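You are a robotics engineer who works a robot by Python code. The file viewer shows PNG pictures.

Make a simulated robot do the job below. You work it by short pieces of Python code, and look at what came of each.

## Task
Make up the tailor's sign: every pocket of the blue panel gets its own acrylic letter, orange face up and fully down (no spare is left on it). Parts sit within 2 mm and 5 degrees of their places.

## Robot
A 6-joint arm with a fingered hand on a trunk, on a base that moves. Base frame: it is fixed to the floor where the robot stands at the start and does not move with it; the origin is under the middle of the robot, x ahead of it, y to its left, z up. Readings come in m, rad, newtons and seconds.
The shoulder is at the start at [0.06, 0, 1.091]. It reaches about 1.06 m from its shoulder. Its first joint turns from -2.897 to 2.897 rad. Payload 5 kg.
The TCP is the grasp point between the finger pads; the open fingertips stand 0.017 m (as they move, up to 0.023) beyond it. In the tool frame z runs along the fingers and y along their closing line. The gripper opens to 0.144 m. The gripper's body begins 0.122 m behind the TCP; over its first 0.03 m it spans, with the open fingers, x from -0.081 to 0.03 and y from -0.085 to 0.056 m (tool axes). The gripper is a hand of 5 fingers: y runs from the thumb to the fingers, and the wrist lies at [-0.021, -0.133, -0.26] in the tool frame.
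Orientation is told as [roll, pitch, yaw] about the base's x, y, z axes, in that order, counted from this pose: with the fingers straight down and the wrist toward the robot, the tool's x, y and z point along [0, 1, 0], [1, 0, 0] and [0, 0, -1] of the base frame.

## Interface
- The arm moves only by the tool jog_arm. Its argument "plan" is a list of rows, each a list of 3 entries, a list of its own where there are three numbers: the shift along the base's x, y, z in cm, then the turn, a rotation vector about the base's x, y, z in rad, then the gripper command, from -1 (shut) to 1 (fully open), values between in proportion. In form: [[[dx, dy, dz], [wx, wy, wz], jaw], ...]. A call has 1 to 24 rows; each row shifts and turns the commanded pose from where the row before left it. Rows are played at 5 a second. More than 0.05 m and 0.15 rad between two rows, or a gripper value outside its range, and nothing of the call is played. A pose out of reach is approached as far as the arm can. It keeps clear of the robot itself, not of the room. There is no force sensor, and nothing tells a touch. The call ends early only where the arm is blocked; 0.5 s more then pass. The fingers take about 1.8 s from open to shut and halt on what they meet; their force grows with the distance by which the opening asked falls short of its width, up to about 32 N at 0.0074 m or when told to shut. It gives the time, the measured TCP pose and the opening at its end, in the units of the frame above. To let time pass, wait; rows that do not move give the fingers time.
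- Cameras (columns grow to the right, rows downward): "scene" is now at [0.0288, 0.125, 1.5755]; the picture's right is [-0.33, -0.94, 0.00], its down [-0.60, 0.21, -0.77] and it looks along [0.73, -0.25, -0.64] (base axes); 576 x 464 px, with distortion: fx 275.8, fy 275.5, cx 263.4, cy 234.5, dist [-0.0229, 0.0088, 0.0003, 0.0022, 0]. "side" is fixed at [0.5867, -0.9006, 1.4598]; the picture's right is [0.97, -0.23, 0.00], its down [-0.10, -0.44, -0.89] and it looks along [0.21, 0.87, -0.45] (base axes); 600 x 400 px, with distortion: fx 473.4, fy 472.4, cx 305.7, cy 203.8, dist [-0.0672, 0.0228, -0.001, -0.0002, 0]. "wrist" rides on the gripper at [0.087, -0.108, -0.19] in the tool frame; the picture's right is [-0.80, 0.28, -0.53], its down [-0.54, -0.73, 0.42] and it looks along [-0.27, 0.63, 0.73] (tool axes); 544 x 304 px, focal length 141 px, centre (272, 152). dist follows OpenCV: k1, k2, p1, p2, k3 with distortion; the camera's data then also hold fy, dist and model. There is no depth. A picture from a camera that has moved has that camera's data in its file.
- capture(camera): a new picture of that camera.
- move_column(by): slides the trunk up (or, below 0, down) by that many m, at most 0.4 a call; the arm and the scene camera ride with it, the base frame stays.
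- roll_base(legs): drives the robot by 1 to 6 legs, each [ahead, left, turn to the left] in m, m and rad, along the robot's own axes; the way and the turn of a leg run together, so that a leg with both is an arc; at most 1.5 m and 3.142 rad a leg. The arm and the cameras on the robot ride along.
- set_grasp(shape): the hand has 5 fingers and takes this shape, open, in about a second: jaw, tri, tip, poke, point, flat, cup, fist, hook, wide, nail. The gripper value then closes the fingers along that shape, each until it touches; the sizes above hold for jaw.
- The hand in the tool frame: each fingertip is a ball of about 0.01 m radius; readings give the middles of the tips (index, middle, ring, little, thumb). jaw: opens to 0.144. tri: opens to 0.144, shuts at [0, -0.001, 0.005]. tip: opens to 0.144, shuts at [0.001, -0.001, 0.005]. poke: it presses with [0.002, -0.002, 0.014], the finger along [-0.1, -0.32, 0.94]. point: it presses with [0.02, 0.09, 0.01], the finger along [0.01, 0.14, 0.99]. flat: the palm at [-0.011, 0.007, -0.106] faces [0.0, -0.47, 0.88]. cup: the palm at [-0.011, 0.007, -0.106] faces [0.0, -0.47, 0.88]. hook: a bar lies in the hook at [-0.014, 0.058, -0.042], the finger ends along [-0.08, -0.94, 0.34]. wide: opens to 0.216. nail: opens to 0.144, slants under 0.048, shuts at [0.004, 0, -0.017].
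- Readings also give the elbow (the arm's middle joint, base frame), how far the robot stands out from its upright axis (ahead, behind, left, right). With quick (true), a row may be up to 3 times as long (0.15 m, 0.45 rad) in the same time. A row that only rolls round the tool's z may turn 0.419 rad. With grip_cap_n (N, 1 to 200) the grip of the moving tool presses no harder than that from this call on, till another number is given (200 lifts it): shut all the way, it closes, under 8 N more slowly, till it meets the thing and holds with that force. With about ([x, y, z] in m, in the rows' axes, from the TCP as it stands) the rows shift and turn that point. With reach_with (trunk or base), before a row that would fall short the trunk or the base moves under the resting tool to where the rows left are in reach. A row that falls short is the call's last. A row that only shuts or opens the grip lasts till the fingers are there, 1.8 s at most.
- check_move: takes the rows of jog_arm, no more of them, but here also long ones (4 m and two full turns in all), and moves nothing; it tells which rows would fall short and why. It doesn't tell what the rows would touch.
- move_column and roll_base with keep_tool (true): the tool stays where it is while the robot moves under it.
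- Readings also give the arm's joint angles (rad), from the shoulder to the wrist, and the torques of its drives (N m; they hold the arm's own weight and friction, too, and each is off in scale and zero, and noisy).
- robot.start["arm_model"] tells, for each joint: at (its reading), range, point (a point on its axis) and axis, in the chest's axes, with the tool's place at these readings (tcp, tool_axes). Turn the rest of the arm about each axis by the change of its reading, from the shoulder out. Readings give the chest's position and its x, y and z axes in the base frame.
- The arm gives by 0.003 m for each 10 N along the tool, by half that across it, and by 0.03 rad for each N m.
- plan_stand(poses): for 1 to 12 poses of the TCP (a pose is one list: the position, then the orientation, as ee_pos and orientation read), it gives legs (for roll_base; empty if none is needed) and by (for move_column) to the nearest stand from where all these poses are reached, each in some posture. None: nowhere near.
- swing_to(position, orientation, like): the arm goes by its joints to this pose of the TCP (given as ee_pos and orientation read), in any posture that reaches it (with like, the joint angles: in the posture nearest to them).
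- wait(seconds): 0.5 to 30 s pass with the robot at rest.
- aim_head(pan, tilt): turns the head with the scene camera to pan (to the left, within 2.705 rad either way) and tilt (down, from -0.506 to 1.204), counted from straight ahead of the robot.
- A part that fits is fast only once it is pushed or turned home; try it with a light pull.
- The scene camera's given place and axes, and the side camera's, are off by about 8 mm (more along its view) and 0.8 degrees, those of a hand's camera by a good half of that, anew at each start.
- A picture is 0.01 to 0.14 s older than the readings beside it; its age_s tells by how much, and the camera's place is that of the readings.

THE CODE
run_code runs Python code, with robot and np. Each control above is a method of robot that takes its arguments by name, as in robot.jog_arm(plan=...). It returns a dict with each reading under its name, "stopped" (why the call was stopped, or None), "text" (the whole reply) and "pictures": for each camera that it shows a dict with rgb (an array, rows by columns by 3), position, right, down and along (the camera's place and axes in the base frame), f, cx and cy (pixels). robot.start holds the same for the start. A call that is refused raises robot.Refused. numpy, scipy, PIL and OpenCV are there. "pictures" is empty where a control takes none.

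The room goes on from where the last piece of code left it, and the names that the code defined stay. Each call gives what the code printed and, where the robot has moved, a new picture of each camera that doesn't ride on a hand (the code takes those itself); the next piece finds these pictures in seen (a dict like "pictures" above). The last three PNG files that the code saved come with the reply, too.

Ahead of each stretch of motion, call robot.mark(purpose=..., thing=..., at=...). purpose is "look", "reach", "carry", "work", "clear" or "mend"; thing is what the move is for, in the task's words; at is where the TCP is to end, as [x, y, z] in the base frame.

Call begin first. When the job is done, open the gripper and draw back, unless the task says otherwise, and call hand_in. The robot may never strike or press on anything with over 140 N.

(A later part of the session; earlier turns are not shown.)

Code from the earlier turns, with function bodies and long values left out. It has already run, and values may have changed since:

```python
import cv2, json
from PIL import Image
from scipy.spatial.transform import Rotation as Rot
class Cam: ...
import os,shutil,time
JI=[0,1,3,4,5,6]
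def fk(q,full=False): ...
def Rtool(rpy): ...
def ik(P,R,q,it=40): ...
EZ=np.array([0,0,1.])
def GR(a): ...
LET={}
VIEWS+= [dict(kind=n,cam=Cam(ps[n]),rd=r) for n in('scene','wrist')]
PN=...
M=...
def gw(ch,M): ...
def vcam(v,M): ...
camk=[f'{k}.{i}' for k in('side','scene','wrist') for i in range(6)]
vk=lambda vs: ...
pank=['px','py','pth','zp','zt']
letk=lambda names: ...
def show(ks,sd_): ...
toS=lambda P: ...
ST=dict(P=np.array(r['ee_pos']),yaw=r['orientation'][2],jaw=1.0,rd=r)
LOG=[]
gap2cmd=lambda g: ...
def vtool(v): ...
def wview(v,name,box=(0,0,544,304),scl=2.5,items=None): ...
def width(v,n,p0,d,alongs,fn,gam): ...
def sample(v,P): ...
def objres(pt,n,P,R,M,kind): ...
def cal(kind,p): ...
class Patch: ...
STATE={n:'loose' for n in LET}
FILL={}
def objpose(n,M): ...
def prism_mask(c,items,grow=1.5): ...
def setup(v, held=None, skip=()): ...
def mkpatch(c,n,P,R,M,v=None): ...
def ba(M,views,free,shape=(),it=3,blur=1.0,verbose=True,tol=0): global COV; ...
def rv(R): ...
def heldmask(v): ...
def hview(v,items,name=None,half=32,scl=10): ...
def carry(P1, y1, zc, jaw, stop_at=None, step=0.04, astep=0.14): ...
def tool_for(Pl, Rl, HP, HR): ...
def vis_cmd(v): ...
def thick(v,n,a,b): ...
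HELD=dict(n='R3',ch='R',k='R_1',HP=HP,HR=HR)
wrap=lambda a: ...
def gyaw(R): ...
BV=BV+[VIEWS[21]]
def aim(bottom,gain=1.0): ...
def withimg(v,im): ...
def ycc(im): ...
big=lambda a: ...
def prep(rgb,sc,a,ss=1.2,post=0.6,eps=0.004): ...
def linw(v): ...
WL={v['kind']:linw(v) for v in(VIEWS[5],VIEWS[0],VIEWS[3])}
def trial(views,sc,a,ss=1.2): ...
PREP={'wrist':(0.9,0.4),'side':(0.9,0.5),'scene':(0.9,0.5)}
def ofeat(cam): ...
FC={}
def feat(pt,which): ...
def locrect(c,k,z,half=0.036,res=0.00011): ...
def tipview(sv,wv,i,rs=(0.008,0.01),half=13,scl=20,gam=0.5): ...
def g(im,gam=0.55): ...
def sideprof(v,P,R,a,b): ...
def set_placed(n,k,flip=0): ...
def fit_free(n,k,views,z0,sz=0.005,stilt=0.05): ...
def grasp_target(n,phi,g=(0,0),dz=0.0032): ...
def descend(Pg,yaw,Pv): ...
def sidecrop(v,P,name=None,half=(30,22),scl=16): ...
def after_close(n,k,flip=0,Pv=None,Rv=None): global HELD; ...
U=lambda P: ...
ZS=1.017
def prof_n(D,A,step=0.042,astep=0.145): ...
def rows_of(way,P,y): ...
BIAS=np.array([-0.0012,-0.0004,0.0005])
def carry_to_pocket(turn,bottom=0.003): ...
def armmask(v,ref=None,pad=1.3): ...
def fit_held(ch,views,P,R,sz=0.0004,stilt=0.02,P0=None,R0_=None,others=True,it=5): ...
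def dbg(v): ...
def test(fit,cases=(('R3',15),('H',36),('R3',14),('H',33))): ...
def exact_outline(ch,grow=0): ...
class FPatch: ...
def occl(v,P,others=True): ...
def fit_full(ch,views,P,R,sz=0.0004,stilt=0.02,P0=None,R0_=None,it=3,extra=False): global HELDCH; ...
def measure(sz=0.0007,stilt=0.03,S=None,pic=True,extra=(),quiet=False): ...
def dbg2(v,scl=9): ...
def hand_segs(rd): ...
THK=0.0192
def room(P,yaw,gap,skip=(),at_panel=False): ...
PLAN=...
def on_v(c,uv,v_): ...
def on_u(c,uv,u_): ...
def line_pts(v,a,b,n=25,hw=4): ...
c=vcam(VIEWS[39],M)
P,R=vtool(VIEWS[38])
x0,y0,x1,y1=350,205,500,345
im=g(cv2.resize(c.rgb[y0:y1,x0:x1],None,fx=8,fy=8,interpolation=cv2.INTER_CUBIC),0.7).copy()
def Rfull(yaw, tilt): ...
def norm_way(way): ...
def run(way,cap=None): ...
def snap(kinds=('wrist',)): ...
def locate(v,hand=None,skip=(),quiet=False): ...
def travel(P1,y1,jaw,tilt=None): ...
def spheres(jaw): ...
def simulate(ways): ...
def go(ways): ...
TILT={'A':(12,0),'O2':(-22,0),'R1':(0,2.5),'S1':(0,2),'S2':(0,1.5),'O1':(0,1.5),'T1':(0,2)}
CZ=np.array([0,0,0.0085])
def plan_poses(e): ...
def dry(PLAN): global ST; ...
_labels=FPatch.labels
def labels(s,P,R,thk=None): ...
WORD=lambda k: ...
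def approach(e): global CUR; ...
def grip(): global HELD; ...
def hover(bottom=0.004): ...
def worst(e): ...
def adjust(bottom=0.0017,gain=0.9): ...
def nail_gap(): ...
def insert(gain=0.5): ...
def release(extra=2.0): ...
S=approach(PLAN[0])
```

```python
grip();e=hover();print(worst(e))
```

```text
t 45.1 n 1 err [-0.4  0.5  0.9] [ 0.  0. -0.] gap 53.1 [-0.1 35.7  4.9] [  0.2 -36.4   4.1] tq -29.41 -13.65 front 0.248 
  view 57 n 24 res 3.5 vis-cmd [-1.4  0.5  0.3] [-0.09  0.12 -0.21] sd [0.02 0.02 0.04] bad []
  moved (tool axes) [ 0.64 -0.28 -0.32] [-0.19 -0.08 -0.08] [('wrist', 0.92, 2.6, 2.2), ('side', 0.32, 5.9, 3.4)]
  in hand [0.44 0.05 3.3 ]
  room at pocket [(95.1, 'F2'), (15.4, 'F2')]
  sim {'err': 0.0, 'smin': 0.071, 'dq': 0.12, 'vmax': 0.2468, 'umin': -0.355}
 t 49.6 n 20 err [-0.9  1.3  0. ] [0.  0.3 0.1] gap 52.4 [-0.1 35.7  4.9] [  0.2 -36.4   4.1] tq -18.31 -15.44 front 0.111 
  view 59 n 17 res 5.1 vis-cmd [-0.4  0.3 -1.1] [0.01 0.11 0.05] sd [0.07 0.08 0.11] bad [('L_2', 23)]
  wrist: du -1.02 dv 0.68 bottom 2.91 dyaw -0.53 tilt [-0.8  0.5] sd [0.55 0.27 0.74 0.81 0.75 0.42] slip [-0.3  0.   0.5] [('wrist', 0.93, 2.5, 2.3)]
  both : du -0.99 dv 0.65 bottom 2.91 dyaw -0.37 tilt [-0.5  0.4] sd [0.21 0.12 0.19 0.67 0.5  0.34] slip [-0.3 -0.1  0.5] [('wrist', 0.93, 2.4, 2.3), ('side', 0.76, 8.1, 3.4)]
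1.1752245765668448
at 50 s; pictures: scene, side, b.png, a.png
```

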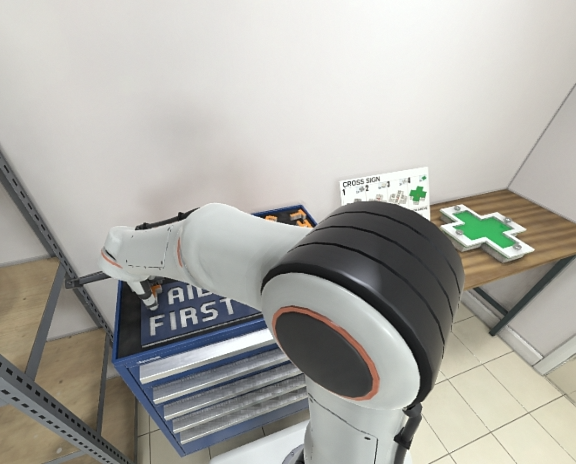

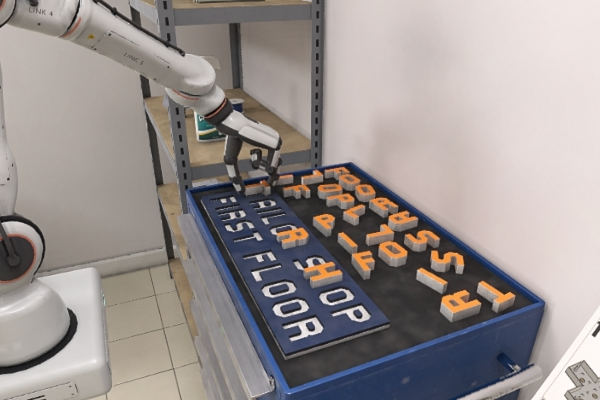

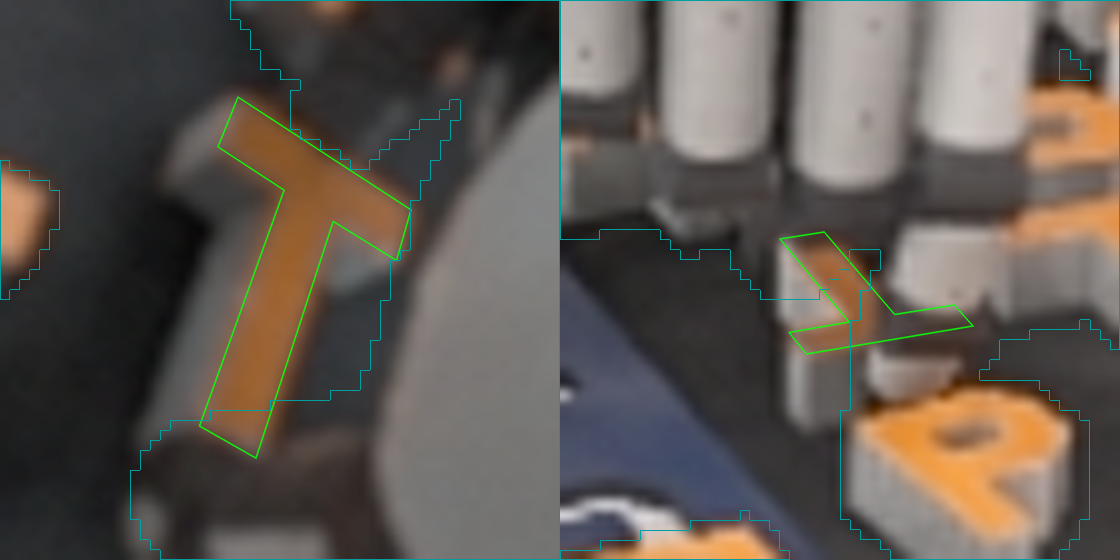

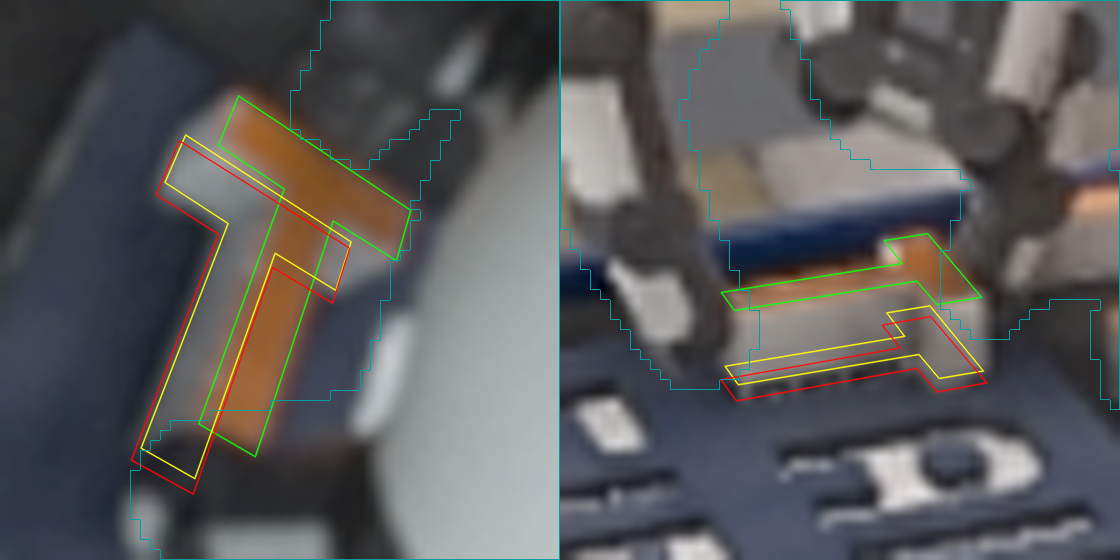

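```python
def refine(extra=(),it=2):
    global BV
    for i in extra:
        v=VIEWS[i]
        if 'stat' in v: v['objs']=[n for n in v['objs'] if dict(v['stat']).get(n,0)<13]
        if all(v is not b for b in BV): BV.append(v)
    pl=[n+'q' for n in LET if STATE[n]=='placed']
    sd_,stat=ba(M,BV,camk+vk(BV)+pank+['zq','g','sp','rp']+letk(list(LET)+pl),shape=['grow','dep'],it=it,verbose=False)
    show(pank+['zq','g','sp','rp','grow','dep']+camk[12:],sd_)
    for k,n in FILL.items():
        Pk,Rk=objpose(k,M);d=(objpose(n+'q',M)[0]-Pk)@Rk*1000;print(k,d[:2].round(2),round(np.degrees(wrap(2*(M[n+'q.th']-M['pth']))/2),2),end='; ')
    print()
def addside():
    v=snap(('side',))['side'];h=HELD if STATE[HELD['n']]=='held' else None;setup(v,(h['ch'],h['Pl'],h['Rl']) if h else None);return v['id']
t0=time.time();refine([33,36,40,54,55,59,addside()]);print(time.time()-t0)
e=measure(S=HELD['S'],quiet=True,sz=0.001);wview(HELD['S']['wrist'],'b.png',items=[(n[0],*objpose(n,M),M['grow'] if n in PN else 0,(255,0,0) if n in PN else(0,255,0)) for n in HELD['S']['wrist']['objs']]);print(HELD['S']['wrist']['stat'])
```

```text
px 709.93±0.30; py -125.93±0.32; pth 173.09±0.99; zp 970.57±2.12; zt 977.25±2.12; zq 984.57±2.12; g 14.01±0.01; sp 27.78±0.05; rp 80.09±0.03; grow 0.63±0.01; dep 5.96±0.04; wrist.0 -0.16±1.17; wrist.1 3.53±0.95; wrist.2 -1.42±1.57; wrist.3 -1.80±0.76; wrist.4 -1.50±0.68; wrist.5 -0.65±0.90
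R_1 [-0.37 -0.46] 0.31; H_1 [-0.78  0.18] -0.01; 
24.481534957885742
  view 59 n 17 res 5.6 vis-cmd [-0.7  0.3 -1. ] [0.06 0.22 0.08] sd [0.07 0.08 0.11] bad [('L_2', 24)]
  wrist: du -0.93 dv 0.81 bottom 2.84 dyaw -0.50 tilt [-0.7  0.3] sd [0.51 0.32 0.75 0.75 0.8  0.41] slip [-0.1  0.6  0.2] [('wrist', 0.94, 2.5, 2.4)]
  both : du -1.05 dv 0.79 bottom 2.90 dyaw -0.41 tilt [-0.4  0.5] sd [0.2  0.12 0.18 0.68 0.54 0.36] slip [-0.2  0.4  0.2] [('wrist', 0.94, 2.5, 2.4), ('side', 0.73, 7.8, 3.4)]
[('F1', np.float64(3.3344070151822365)), ('O1', np.float64(6.339141322441172)), ('L1', np.float64(2.576224607814311)), ('I2', np.float64(3.6953922870104337)), ('R3q', np.float64(3.117082611945707)), ('Hq', np.float64(4.022033605909306)), ('L_1', np.float64(3.9505225749925397)), ('O_1a', np.float64(6.728211050867437)), ('S_1', np.float64(7.128716920068147)), ('F_2a', np.float64(8.711702404547598)), ('I_2', np.float64(5.984134412237489)), ('R_2a', np.float64(5.8356277681696405)), ('S_2', np.float64(5.607926576891234)), ('T_2', np.float64(4.741296860676399)), ('F_2b', np.float64(6.615135045849335)), ('L_2', np.float64(23.56631317217554)), ('O_2a', np.float64(4.697622982559088))]
at 50 s; pictures: a.png, b.png
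```

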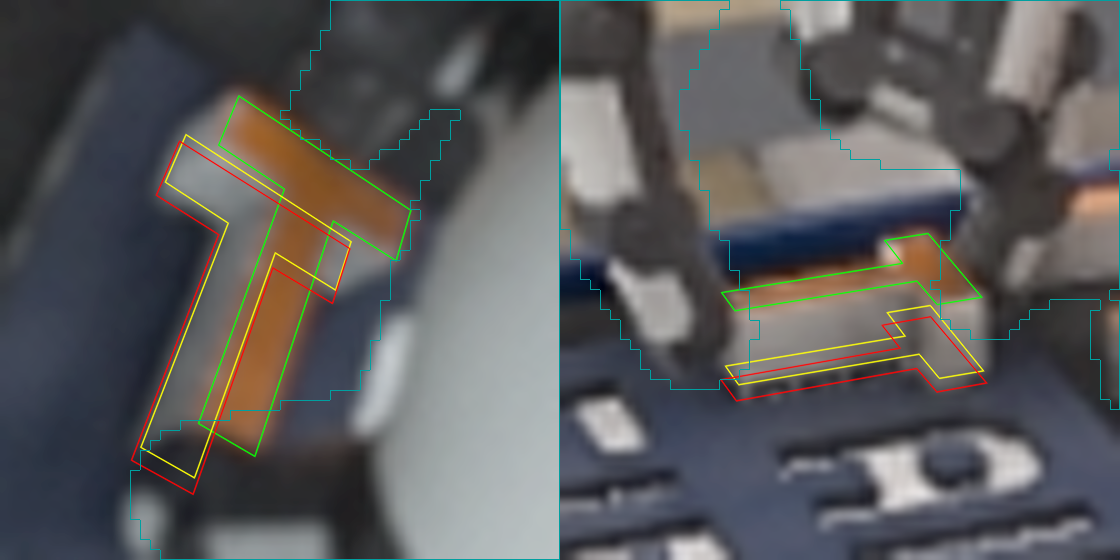

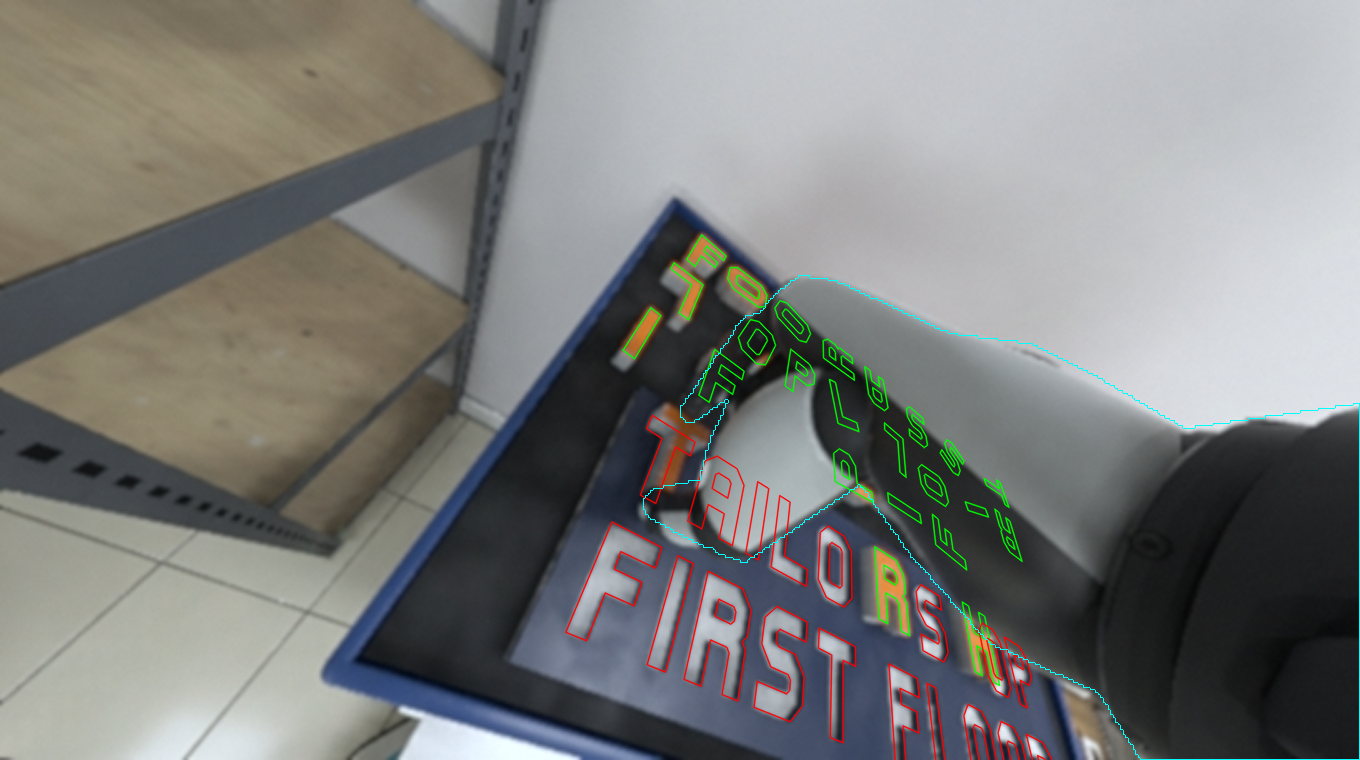

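```python
e=adjust();print('worst',worst(e))
if worst(e)<0.75: e=insert()
```

```text
t 50.0 n 1 err [-0.5 -0.5 -0.6] [ 0.   0.3 -0.2] gap 52.4 [-0.1 35.7  4.9] [  0.2 -36.4   4.1] tq -18.41 -15.17 front 0.111 
  view 62 n 17 res 5.4 vis-cmd [-0.1  0.  -0.6] [ 0.08  0.18 -0.26] sd [0.08 0.08 0.11] bad [('L_2', 27)]
  wrist: du 0.53 dv 0.76 bottom 2.08 dyaw -0.34 tilt [-0.6  0.1] sd [0.52 0.24 0.67 0.73 0.9  0.53] slip [-0.1  0.7  0.2] [('wrist', 0.93, 2.4, 2.6)]
  both : du 0.56 dv 0.71 bottom 2.09 dyaw -0.22 tilt [-0.2 -0. ] sd [0.22 0.13 0.19 0.6  0.56 0.33] slip [-0.1  0.5  0.2] [('wrist', 0.94, 2.4, 2.6), ('side', 0.78, 7.2, 3.1)]
worst 0.7838742822064982
at 50 s; pictures: scene, side, a.png
```

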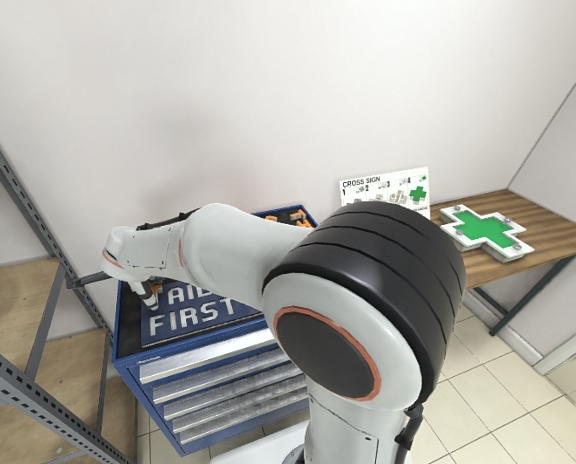

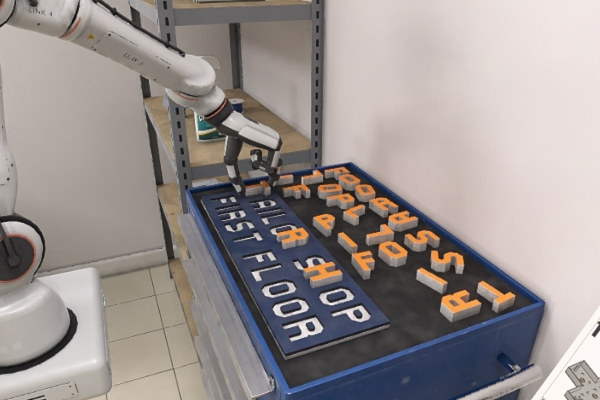

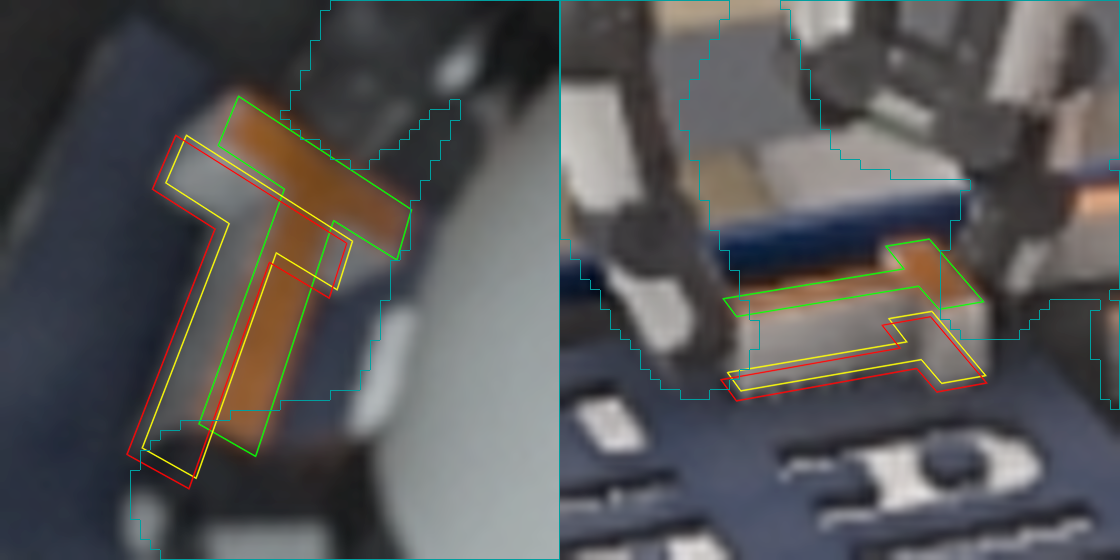

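```python
rds=[l[3] for l in LOG];PC=np.median([r_['chest position'] for r_ in rds],0);RC=Rot.from_matrix(np.array([r_['chest axes'] for r_ in rds])).mean().as_matrix()
def ikb(P,R,q): return ik(RC@(P-PC),RC@R,np.array(q,float))[0]
def jtable(ids):
    prev=None
    for i in ids:
        v=VIEWS[i];locate_ok='stat' in v or i<15;qr=np.array(v['rd']['joint angles']);qc=ikb(v['cmd'][0],v.get('Rcmd',Rtool([0,0,v['cmd'][1]])),qr);P,R=vtool(v);qv=ikb(P,R,qr)
        f=lambda a:' '.join(f'{x*1000:6.1f}' for x in a[JI])
        print(f"{i:3d} step",f(np.clip(qc-prev,-0.099,0.099)) if prev is not None else ' '*41,'| vis',f(qv-qc),'| read',f(qr-qc),'| chest',((np.array(v['rd']['chest position'])-PC)*1000).round(1));prev=qc
jtable([5,8,14,15,17,19,21,23,25,33,36,38,40,42,44,54,55,57,59,62])
```

```text
5 step                                           | vis    1.0    8.2   -9.2   -1.4    9.7   -6.3 | read   -1.8    5.8   -5.7   -4.2    6.5   -1.5 | chest [-0.2 -0.1  0.3]
  8 step  -99.0   99.0  -99.0  -99.0   99.0   99.0 | vis   -0.6   -3.9    6.9   -3.9   -3.3    6.4 | read   -0.0   -4.4    5.4   -2.9   -1.0    3.4 | chest [0.  0.  0.3]
 14 step  -68.4   99.0  -99.0  -99.0   99.0   99.0 | vis   -3.0   -3.1    4.8   -5.2    0.8    5.8 | read   -1.7   -4.0    4.5   -2.4    0.6    5.1 | chest [0.3 0.1 0.3]
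 15 step    4.9   42.2   63.3    5.4  -99.0   99.0 | vis    1.2   -3.2    3.8   -0.7   -0.7    0.2 | read    2.4   -6.2    3.2   -0.7    0.4   -2.4 | chest [ 1.  -0.3  0.8]
 17 step   -1.6    0.2   -0.3   -0.2    1.2    0.6 | vis   -0.6   -2.9    4.6   -0.8   -1.1    3.2 | read    0.0   -4.4    3.5   -0.6   -0.9    0.9 | chest [ 1.  -0.3  0.7]
 19 step  -99.0  -99.0   99.0  -18.6   99.0   99.0 | vis    3.0    1.1   -4.5    2.5    3.1   -6.7 | read    7.5    0.7   -6.5    2.0    3.1  -12.5 | chest [0.5 0.3 0.8]
 21 step   99.0  -99.0   99.0   99.0  -99.0  -99.0 | vis    2.1   -8.0    6.9    0.9   -2.7   -1.9 | read    1.1   -6.0    3.7    1.2    0.8   -3.5 | chest [0.  0.6 0. ]
 23 step  -99.0   99.0  -99.0  -99.0   99.0   99.0 | vis   -2.7   -6.7   10.3   -1.3   -6.2   10.5 | read   -1.1   -6.5    6.1   -0.2   -5.0    3.9 | chest [-0.4  0.5  0.4]
 25 step    0.0  -10.6   15.3   -0.1  -20.9   -6.0 | vis   -2.6   -0.9    1.4   -2.3    5.5    6.3 | read    0.8   -3.0    1.8   -2.1    1.9    0.9 | chest [-0.7  0.4  0.3]
 33 step   99.0   45.9  -99.0   99.0  -99.0  -99.0 | vis    2.3   -3.4   -0.6   -7.0    4.8    1.7 | read   -0.3   -5.9    1.0   -7.6    3.6    3.7 | chest [0.  0.  0.1]
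 36 step   -3.0   30.2   25.5   59.7  -58.8  -33.2 | vis    0.8   -2.7    2.3   -5.1    1.5    3.2 | read   -0.3   -6.1    3.5   -5.4    1.4    3.9 | chest [0.  0.1 0.1]
 38 step    1.3    0.4   -2.0   -0.8    2.2   -1.1 | vis   -0.6   -4.4    4.4   -3.8   -1.9    4.7 | read   -1.7   -4.5    4.4   -4.6   -0.8    5.0 | chest [0. 0. 0.]
 40 step  -99.0  -99.0   99.0  -99.0   99.0   99.0 | vis   -0.1   -2.6    0.7    2.4    3.0   -5.4 | read    2.9   -0.7   -1.7    3.3    3.8  -10.7 | chest [ 0.1 -1.5 -0.2]
 42 step    1.6   -2.2   11.8    0.9  -20.2    2.7 | vis   -0.0   -5.9    7.8    1.1   -3.9    4.3 | read    0.3   -5.4    3.6    0.4   -1.0   -1.4 | chest [ 0.1 -1.5 -0.2]
 44 step   -0.8    4.0    1.3    0.2   -2.6    7.0 | vis    1.9   -6.8    8.1    1.3   -6.0    0.0 | read    2.1   -5.4    4.3    0.2   -1.5   -4.5 | chest [ 0.  -1.5 -0.1]
 54 step  -99.0   99.0  -99.0  -86.4   99.0  -30.7 | vis   -1.9   -1.4    1.0   -1.1    3.8    1.1 | read    0.5   -5.4    3.0   -0.4    3.0   -1.7 | chest [ 1.2 -0.4 -1.2]
 55 step    1.0   18.7   29.9   29.6  -59.3   54.6 | vis   -1.8    0.6   -0.2   -1.6    5.1    1.1 | read   -0.6   -4.1    5.1    1.1    0.3    1.6 | chest [ 1.2 -0.4 -1.2]
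 57 step    0.0    0.0    0.0    0.0    0.0    0.0 | vis   -1.7    0.6   -1.5   -2.2    7.8   -1.4 | read   -0.6   -4.1    5.1    1.1    0.3    1.6 | chest [ 1.3 -0.4 -1.3]
 59 step  -99.0  -99.0   99.0   99.0  -99.0  -99.0 | vis    0.8    1.4    0.0    7.5   -1.9   -5.7 | read    1.4   -0.3   -3.1   14.5    3.4  -15.2 | chest [ 0.3  0.4 -0.5]
 62 step    2.9   -2.2    5.8    4.0   -9.1   -5.2 | vis    0.4    1.8   -1.4    2.7    2.3    1.2 | read    1.6   -0.1   -3.9   10.5    7.5   -8.0 | chest [ 0.3  0.3 -0.5]
at 50 s; pictures: none, as the robot has not moved
```

```python
e=insert(0.9)
```

```text
t 50.9 n 2 err [-1.7  1.4  0.6] [-0.   0.2  0.1] gap 52.4 [-0.1 35.7  4.9] [  0.2 -36.4   4.1] tq -18.23 -15.31 front 0.109 
  view 64 n 17 res 6.0 vis-cmd [-0.4 -0.4  0.1] [0.03 0.1  0.02] sd [0.08 0.09 0.12] bad [('L_2', 23)]
  wrist: du -0.17 dv -0.81 bottom -0.52 dyaw 0.14 tilt [-0.4  0.4] sd [0.41 0.16 0.41 0.7  0.71 0.39] slip [-0.5  0.   1. ] [('wrist', 0.94, 2.3, 2.4)]
  both : du 0.15 dv -0.43 bottom -1.02 dyaw 0.49 tilt [-0.1  0.1] sd [0.17 0.12 0.17 0.7  0.45 0.33] slip [-0.3  0.3  0.5] [('wrist', 0.94, 2.3, 2.3), ('side', 0.74, 8.3, 2.4)]
  nail gap 0.78
at 51 s; pictures: scene, side, a.png
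```

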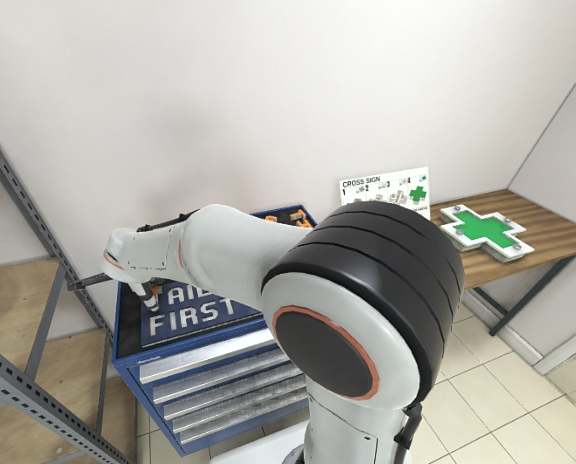

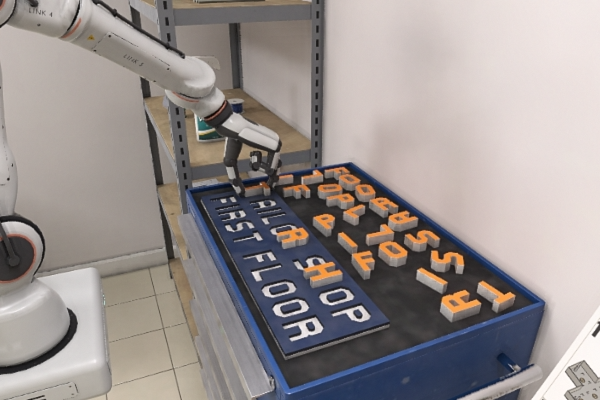

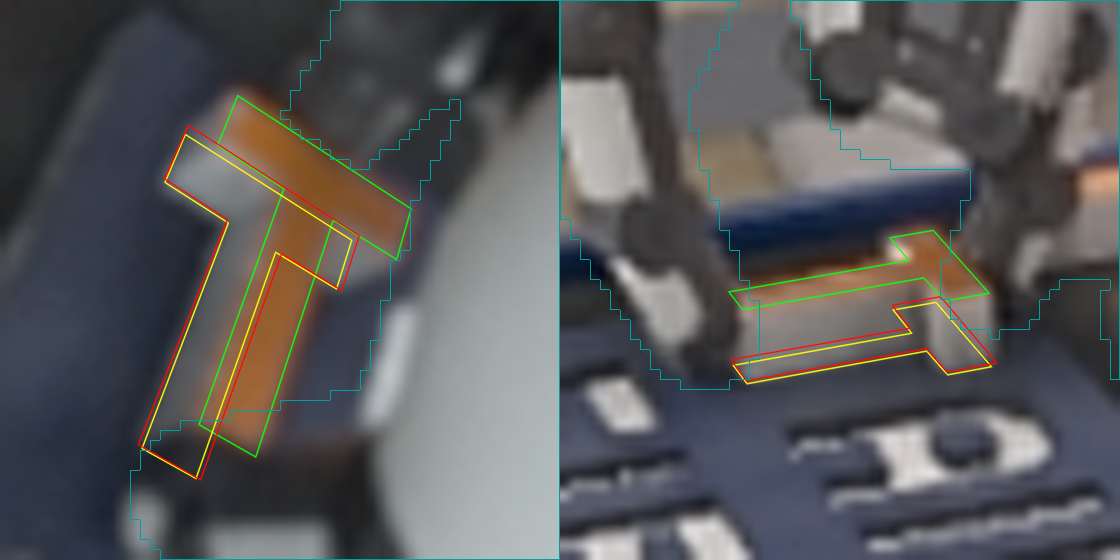

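```python
ok=release();print(ok)
if ok: S=approach(PLAN[1]);wview(S['wrist'],'a.png',(220,130,330,230),8)
```

```text
t 51.6 n 1 err [-1.8  1.4  0.5] [-0.   0.2  0.1] gap 55.1 [ 0.4 37.1  5.2] [  0.7 -38.9   3.9] tq -18.24 -15.47 front 0.110 
  view 66 n 17 res 6.1 vis-cmd [-0.9  0.  -0.8] [0.03 0.12 0.02] sd [0.08 0.08 0.11] bad [('I_2', 13), ('L_2', 21)]
  RELEASED du 0.23 dv -0.48 top 15.09 dyaw 0.46 tilt [0.7 0.7] sd [0.18 0.12 0.16 0.65 0.48 0.32] [('wrist', 0.95, 3.1, 2.0), ('side', 0.77, 6.1, 2.4)]
False
at 52 s; pictures: scene, side, c.png
```

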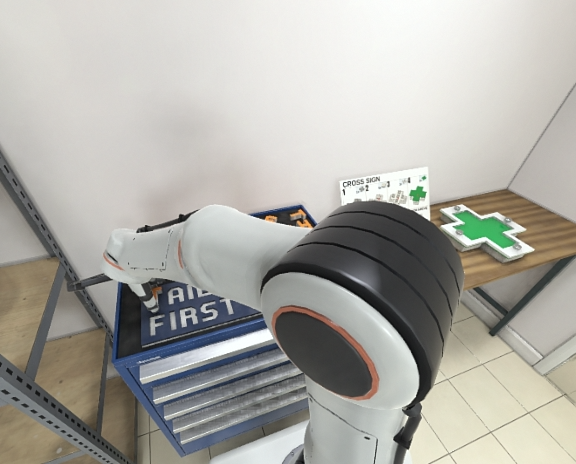

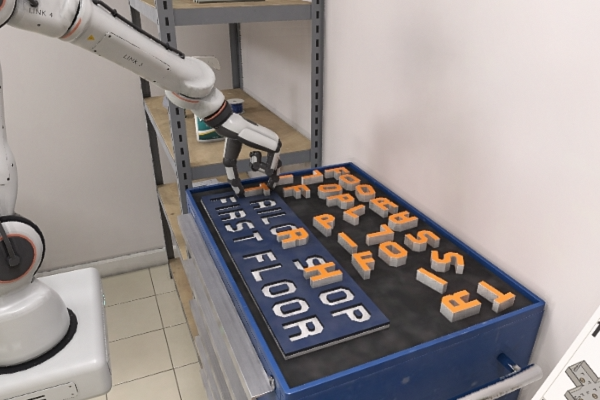

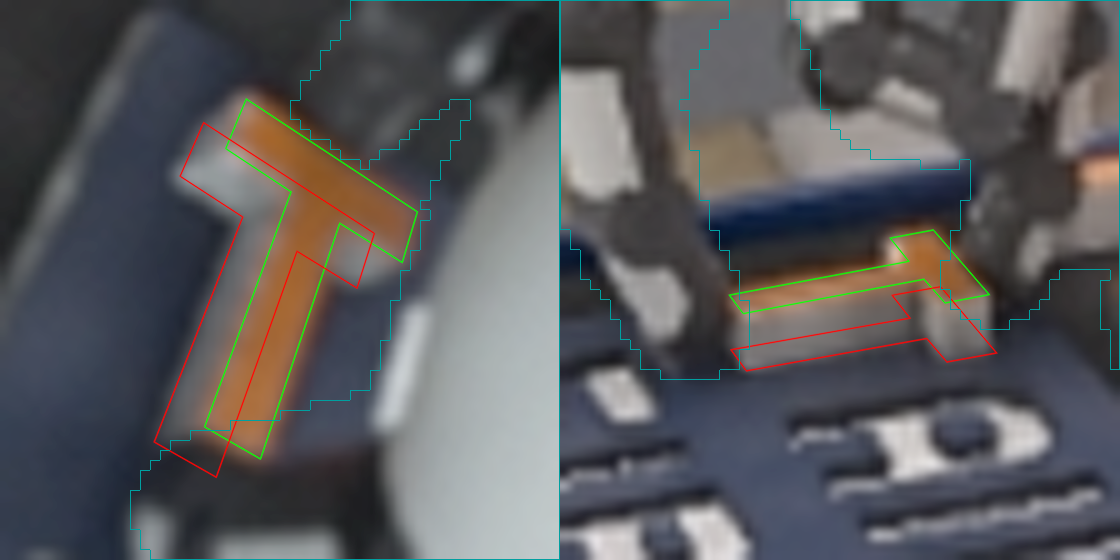

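```python
def check_seat(kinds=('wrist','side','scene')):
    h=HELD;n=h['n'];S=snap(kinds);Pk,Rk=objpose(h['k'],M);P0=Pk+[0,0,0.0141];R0_=GR(M['pth']+h['flip']);Pv,Rv=locate(S['wrist'],hand=(h['ch'],h['Rv'].T@(P0-h['Pv']),h['HR']))
    for v in S.values(): v['tool']=(Pv,Rv)
    if 'scene' in S: locate(S['scene'],hand=(h['ch'],np.zeros(3),np.eye(3)),quiet=True) if False else (setup(S['scene'],(h['ch'],P0,R0_)),ba(M,[S['scene']],vk([S['scene']]),it=3,verbose=False))
    a=fit_held(h['ch'],[S['wrist']],P0,R0_,0.005,0.05,it=4);a=fit_full(h['ch'],list(S.values()),a[0],a[1],0.005,0.06,P0,R0_,it=4)
    d=(a[0]-Pk)@Rk*1000;tl=(np.degrees(np.cross(EZ,a[1][:,2]))@Rk)[:2];dy=np.degrees(wrap(gyaw(a[1])-M['pth']-h['flip']))
    print(f"  RELEASED du {d[0]:.2f} dv {d[1]:.2f} top {d[2]:.2f} dyaw {dy:.2f} tilt {tl.round(1)} sd {a[2]}",a[3])
    it_=[(h['ch'],a[0],a[1],0,(0,255,0)),(h['ch'],Pk,R0_,M['grow'],(255,0,0))];Image.fromarray(np.hstack([hview(S[k],it_,None,24,10) for k in S])).save('c.png')
    h.update(Pl=a[0],Rl=a[1],Pv=Pv,Rv=Rv,S=S);ok=abs(d[2]-14.1)<max(0.7,2*a[2][2]) and np.abs(tl).max()<2.5
    if ok:
        set_placed(n,h['k'],h['flip']);dd=np.clip(d[:2]+0,-0.65,0.65)*0.8;p=Pk+Rk@np.r_[dd/1000,0];M[n+'q.x'],M[n+'q.y']=p[:2];M[n+'q.th']+=np.radians(np.clip(dy,-1,1))*0.6
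    return ok
print(check_seat())
```

```text
view 68 n 17 res 6.0 vis-cmd [-0.9 -0.  -0.8] [0.03 0.11 0.02] sd [0.08 0.08 0.11] bad [('I_2', 13), ('L_2', 21)]
Traceback (most recent call last):
  File "code73", line 14, in <module>
    print(check_seat())
          ~~~~~~~~~~^^
  File "code73", line 6, in check_seat
    a=fit_held(h['ch'],[S['wrist']],P0,R0_,0.005,0.05,it=4);a=fit_full(h['ch'],list(S.values()),a[0],a[1],0.005,0.06,P0,R0_,it=4)
                                                              ~~~~~~~~^^^^^^^^^^^^^^^^^^^^^^^^^^^^^^^^^^^^^^^^^^^^^^^^^^^^^^^^^^^
  File "code52", line 101, in fit_full
    v['hm']=occl(v,P);f=FPatch(v,ch,P,R,v['hm'])
                        ~~~~~~^^^^^^^^^^^^^^^^^^
  File "code52", line 41, in __init__
    lum=cv2.GaussianBlur(FC[key][0][y0:y1,x0:x1],(0,0),1.5)[s.m];s.lev=np.percentile(s.y[1][top[s.m]],70);s.wl=1/(lum+0.35*np.median(lum)+1)
                         ~~^^^^^
KeyError: (140391094764912, 'L')
at 52 s; pictures: none, as the robot has not moved
```

```python
def ofeat(cam):
    key=(id(cam.rgb),PREP[cam.kind])
    if key not in FC: FC[key]=(prep(cam.rgb,*PREP[cam.kind])@WL[cam.kind],cam.rgb)
    return FC[key][0]
_snap=snap
def snap(kinds=('wrist',)):
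    if len(FC)>120: FC.clear()
    return _snap(kinds)
print(check_seat())
h=HELD
for vs in(['wrist'],['side'],['scene']):
    a=fit_full('T',[h['S'][k] for k in vs],objpose('T_1',M)[0]+[0,0,0.0141],GR(M['pth']),0.005,0.01,it=4);print(vs,((a[0]-objpose('T_1',M)[0])@GR(M['pth'])*1000).round(2),a[2],a[3])
```

```text
view 71 n 17 res 6.0 vis-cmd [-0.9  0.  -0.8] [0.03 0.12 0.03] sd [0.08 0.08 0.11] bad [('I_2', 13), ('L_2', 21)]
  RELEASED du 0.22 dv -0.46 top 15.06 dyaw 0.45 tilt [0.5 0.9] sd [0.18 0.13 0.16 0.64 0.45 0.32] [('wrist', 0.95, 3.3, 2.0), ('side', 0.77, 6.0, 2.3)]
False
['wrist'] [-0.19 -0.76 16.03] [0.37 0.2  0.47 0.49 0.46 0.39] [('wrist', 0.95, 3.1, 2.0)]
['side'] [-1.48 -0.18 14.14] [0.33 1.19 0.56 0.5  0.49 0.99] [('side', 0.78, 6.4, 2.1)]
['scene'] [ 0.   0.  14.1] [4.   4.   5.   0.57 0.57 4.58] []
at 52 s; pictures: c.png
```

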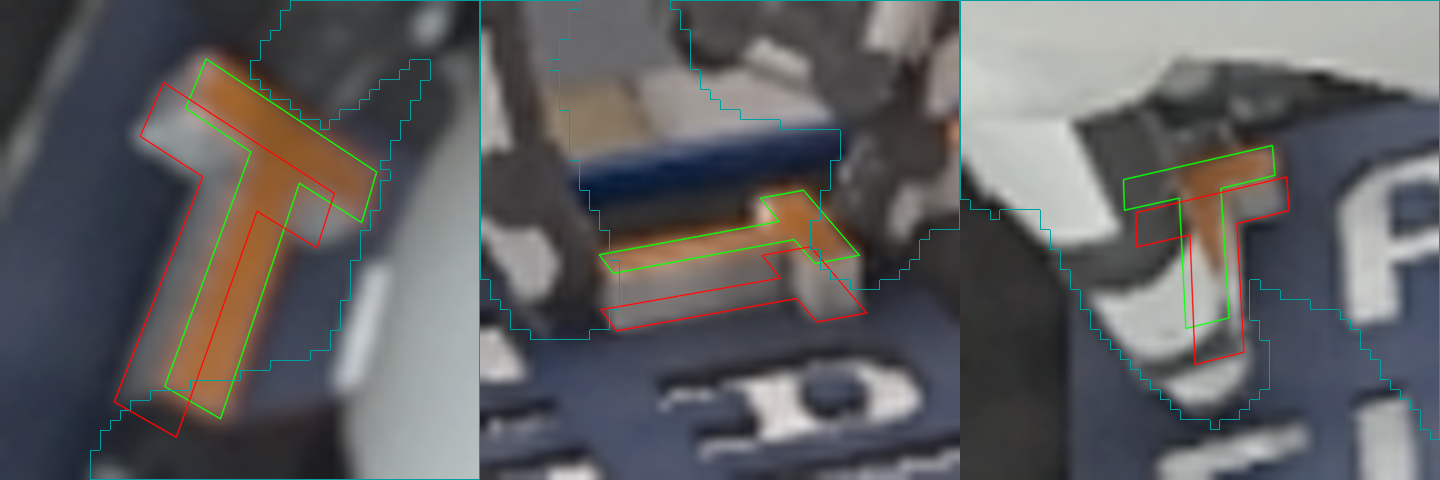

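```python
run([(ST['P'],ST['yaw'],gap2cmd(0.063))]);print(check_seat(('wrist','side')))
```

```text
t 52.5 n 1 err [-1.8  1.4  0.6] [-0.   0.2  0.1] gap 61.1 [ 0.4 41.2  6.1] [ -0.6 -41.9   4.1] tq -17.93 -15.41 front 0.111 
  view 74 n 17 res 6.0 vis-cmd [-0.9  0.  -0.6] [0.05 0.13 0.03] sd [0.08 0.08 0.11] bad [('I_2', 19), ('L_2', 25)]
  RELEASED du -0.34 dv -0.84 top 13.90 dyaw 0.06 tilt [-0.1 -0.3] sd [0.14 0.12 0.14 0.61 0.4  0.28] [('wrist', 0.98, 2.4, 2.1), ('side', 0.9, 6.5, 2.4)]
True
at 53 s; pictures: scene, side, c.png
```

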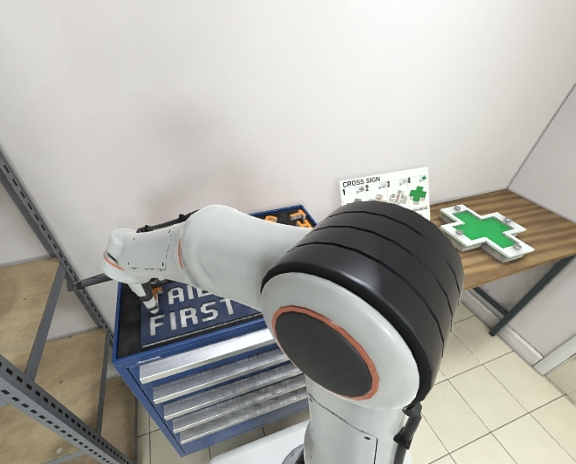

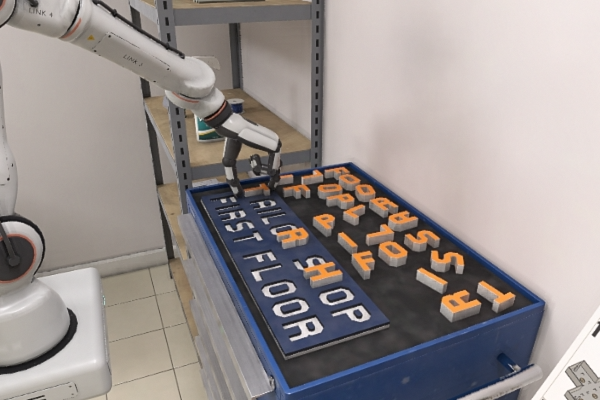

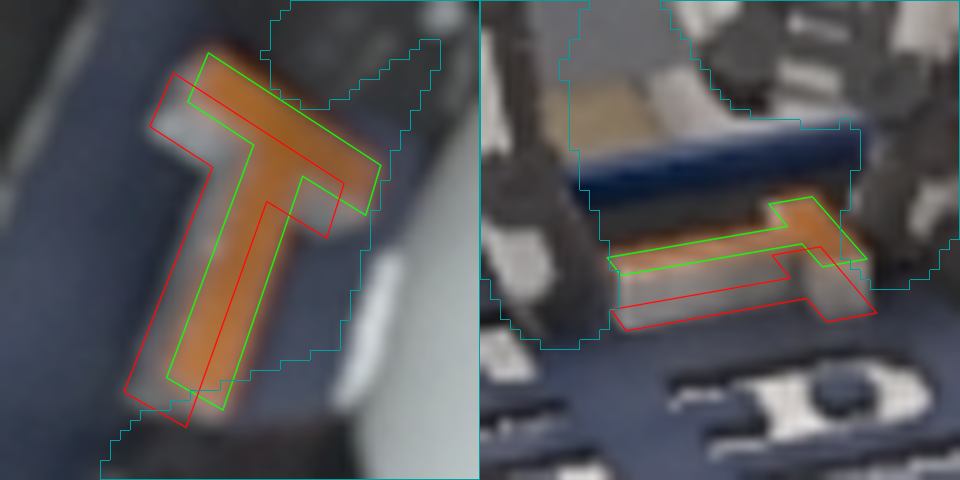

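```python
def release(extra=5.5):
    h=HELD;robot.mark(purpose='clear',thing=f"letter {h['ch']}",at=[float(a) for a in ST['P']+[0,0,0.03]])
    run([(ST['P'],ST['yaw'],gap2cmd((CUR['e'][4]+extra)/1000))]);return check_seat(('wrist','side'))
def approach(e,extra=4.5):
    global CUR
    n,k,phi,g_,w,fl,hy=e;Pg,yaw,Pt,yt,tl=plan_poses(e);ST['w']=w;CUR=dict(e=e)
    print(n,'->',k,'room',room(Pg,yaw,(w+extra-1.4)/1000,[n]))
    ways=travel(Pg+[0,0,0.024]-BIAS,yaw,gap2cmd((w+extra)/1000),tl)
    robot.mark(purpose='reach',thing=f'letter {n[0]}',at=[float(a) for a in Pg]);go(ways)
    return lower()
def lower():
    e=CUR['e'];n=e[0];Pg,yaw,Pt,yt,tl=plan_poses(e)
    v=snap()['wrist'];Pv,Rv=locate(v);CUR['hv']=v
    P,R=objpose(n,M);STATE[n]='held';a=fit_full(n[0],[v],P,R,0.0001,0.002);STATE[n]='loose';d=a[0]-P;dy=wrap(gyaw(a[1])-M[n+'.th'])
    print('  letter vs model',(d*1000).round(2),round(np.degrees(dy),2),a[3]);assert np.linalg.norm(d)<0.002 and abs(dy)<0.04
    off=(Pv-ST['P'])*[0.7,0.7,0.4]+BIAS*[0.3,0.3,0.4];P1=Pg+d*0.5-off;z0=ST['P'][2]
    go([[(np.r_[P1[:2],z0+(P1[2]-z0)*f],yaw,ST['jaw']) for f in(0.3,0.75,1)]])
    S=snap(('wrist','side'));Pv,Rv=locate(S['wrist']);er=Rv.T@(Pg+d*0.5-Pv);print('  to target (tool axes)',(er*1000).round(1));CUR.update(S=S,Pv=Pv,Rv=Rv,er=er)
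    return S
def place(e):
    # e: the measurement of the first hover
    if worst(e)>0.55 or e[2]>3.2: e=adjust()
    if worst(e)>1.3: e=adjust()
    print('  worst %.2f'%worst(e));assert worst(e)<1.3
    return insert(0.85)
approach(PLAN[1]);grip();e=hover(0.0035);e=place(e)
```

```text
P2 -> P_1 room [(4.5, 'panel'), (8.3, 'L2')]
  sim {'err': 0.0, 'smin': 0.054, 'dq': 0.2, 'vmax': 0.1949, 'umin': -0.339}
 t 55.6 n 13 err [-0.5  0.4 -0.1] [ 0.1 -0.  -0.1] gap 46.2 [-0.1 31.7  4.7] [ -0.4 -33.1   4.4] tq -19.93 -16.61 front 0.198 
  view 76 n 23 res 4.7 vis-cmd [-0.7 -0.5 -0.1] [ 0.2  -0.16 -0.28] sd [0.03 0.03 0.04] bad [('A_1', 13)]
  letter vs model [-0.07  0.22  0.  ] 0.54 [('wrist', 0.7, 3.3, 2.2)]
  sim {'err': 0.0, 'smin': 0.047, 'dq': 0.03, 'vmax': 0.1946, 'umin': -0.143}
 t 56.6 n 3 err [ 0.6  0.7 -0.5] [ 0.   0.1 -0.2] gap 46.2 [-0.1 31.7  4.7] [ -0.4 -33.1   4.4] tq -21.46 -15.51 front 0.197 
  view 77 n 20 res 4.1 vis-cmd [-0.8 -0.1 -0.9] [ 0.19 -0.08 -0.26] sd [0.02 0.02 0.03] bad [('A_1', 14), ('R_2a', 15)]
  to target (tool axes) [-0.4 -0.1 -1.1]
 t 58.0 n 2 err [ 0.2 -0.3 -0. ] [ 0.1  0.  -0.1] gap 34.2 [ 0.3 27.4  6.7] [ -0.2 -29.3   4.5] tq -20.71 -15.36 front 0.194 
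  view 79 n 19 res 3.8 vis-cmd [-0.5 -0.2 -0.7] [ 0.12 -0.05 -0.24] sd [0.02 0.03 0.03] bad [('A_1', 14), ('R_2a', 15)]
  moved (tool axes) [0.56 0.28 0.1 ] [-0.18  0.14  0.82] [('wrist', 0.72, 2.6, 2.6), ('side', 0.78, 5.7, 2.7)]
  in hand [-8.51  0.05  3.77]
  room at pocket [(44.9, 'H'), (110.5, 'H')]
  sim {'err': 0.0, 'smin': 0.049, 'dq': 0.22, 'vmax': 0.1924, 'umin': -0.142}
 t 62.6 n 21 err [ 0.3 -0.2  1.2] [-0.1  0.2 -0.3] gap 33.6 [ 0.3 27.4  6.7] [ -0.2 -29.3   4.5] tq -21.24 -13.96 front 0.157 
  view 81 n 10 res 3.4 vis-cmd [-0.8 -0.2  0.4] [-0.17  0.01 -0.28] sd [0.02 0.02 0.08] bad [('O_1b', 14)]
  wrist: du -0.37 dv 0.77 bottom 3.12 dyaw -0.78 tilt [0.1 0.1] sd [0.25 0.49 0.66 0.88 0.84 0.72] slip [-0.2  0.3 -0.3] [('wrist', 0.72, 2.5, 2.4)]
  both : du 0.10 dv 0.38 bottom 2.61 dyaw -0.98 tilt [ 0.  -0.8] sd [0.09 0.18 0.14 0.61 0.51 0.41] slip [ 0.  -0.1 -0.8] [('wrist', 0.72, 2.5, 2.4), ('side', 0.3, 3.9, 2.6)]
 t 63.3 n 1 err [-1.7 -0.7  0.4] [-0.1  0.1 -0.1] gap 35.1 [ 0.2 27.5  6.3] [  1.3 -29.    3.7] tq -21.46 -13.96 front 0.154 
  view 83 n 10 res 3.3 vis-cmd [-1.8  0.3  0. ] [-0.21  0.09 -0.11] sd [0.02 0.02 0.08] bad [('O_1b', 16)]
  wrist: du -1.29 dv -0.53 bottom 1.94 dyaw 0.32 tilt [0.2 0.3] sd [0.26 0.57 0.73 0.83 0.95 0.73] slip [-0.3  0.2 -0.2] [('wrist', 0.69, 2.3, 2.5)]
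  both : du -0.83 dv -0.71 bottom 1.41 dyaw -0.22 tilt [ 0.5 -0.7] sd [0.09 0.19 0.15 0.65 0.52 0.47] slip [-0.2 -0.1 -0.7] [('wrist', 0.69, 2.2, 2.5), ('side', 0.28, 4.6, 2.6)]
  worst 0.94
 t 64.1 n 2 err [ 0.1 -0.6  1.1] [-0.2 -0.  -0.3] gap 36.4 [ 0.2 27.5  6.3] [  1.3 -29.    3.7] tq -20.6 -14.3 front 0.155 
  view 85 n 10 res 3.3 vis-cmd [-1.5 -0.1  0.3] [-0.22  0.06 -0.33] sd [0.02 0.02 0.08] bad [('O_1b', 17)]
  wrist: du -0.35 dv 0.68 bottom -1.77 dyaw -1.60 tilt [0.3 0.6] sd [0.22 0.48 0.66 0.8  0.92 0.66] slip [-0.4  0.5  0.2] [('wrist', 0.7, 2.4, 2.4)]
  both : du -0.30 dv 0.36 bottom -1.94 dyaw -1.99 tilt [-0.2  0.6] sd [0.09 0.19 0.19 0.64 0.57 0.46] slip [-0.3  0.4  0.1] [('wrist', 0.71, 2.4, 2.5), ('side', 0.25, 4.6, 4.0)]
  nail gap 0.74
at 64 s; pictures: scene, side, b.png, a.png
```

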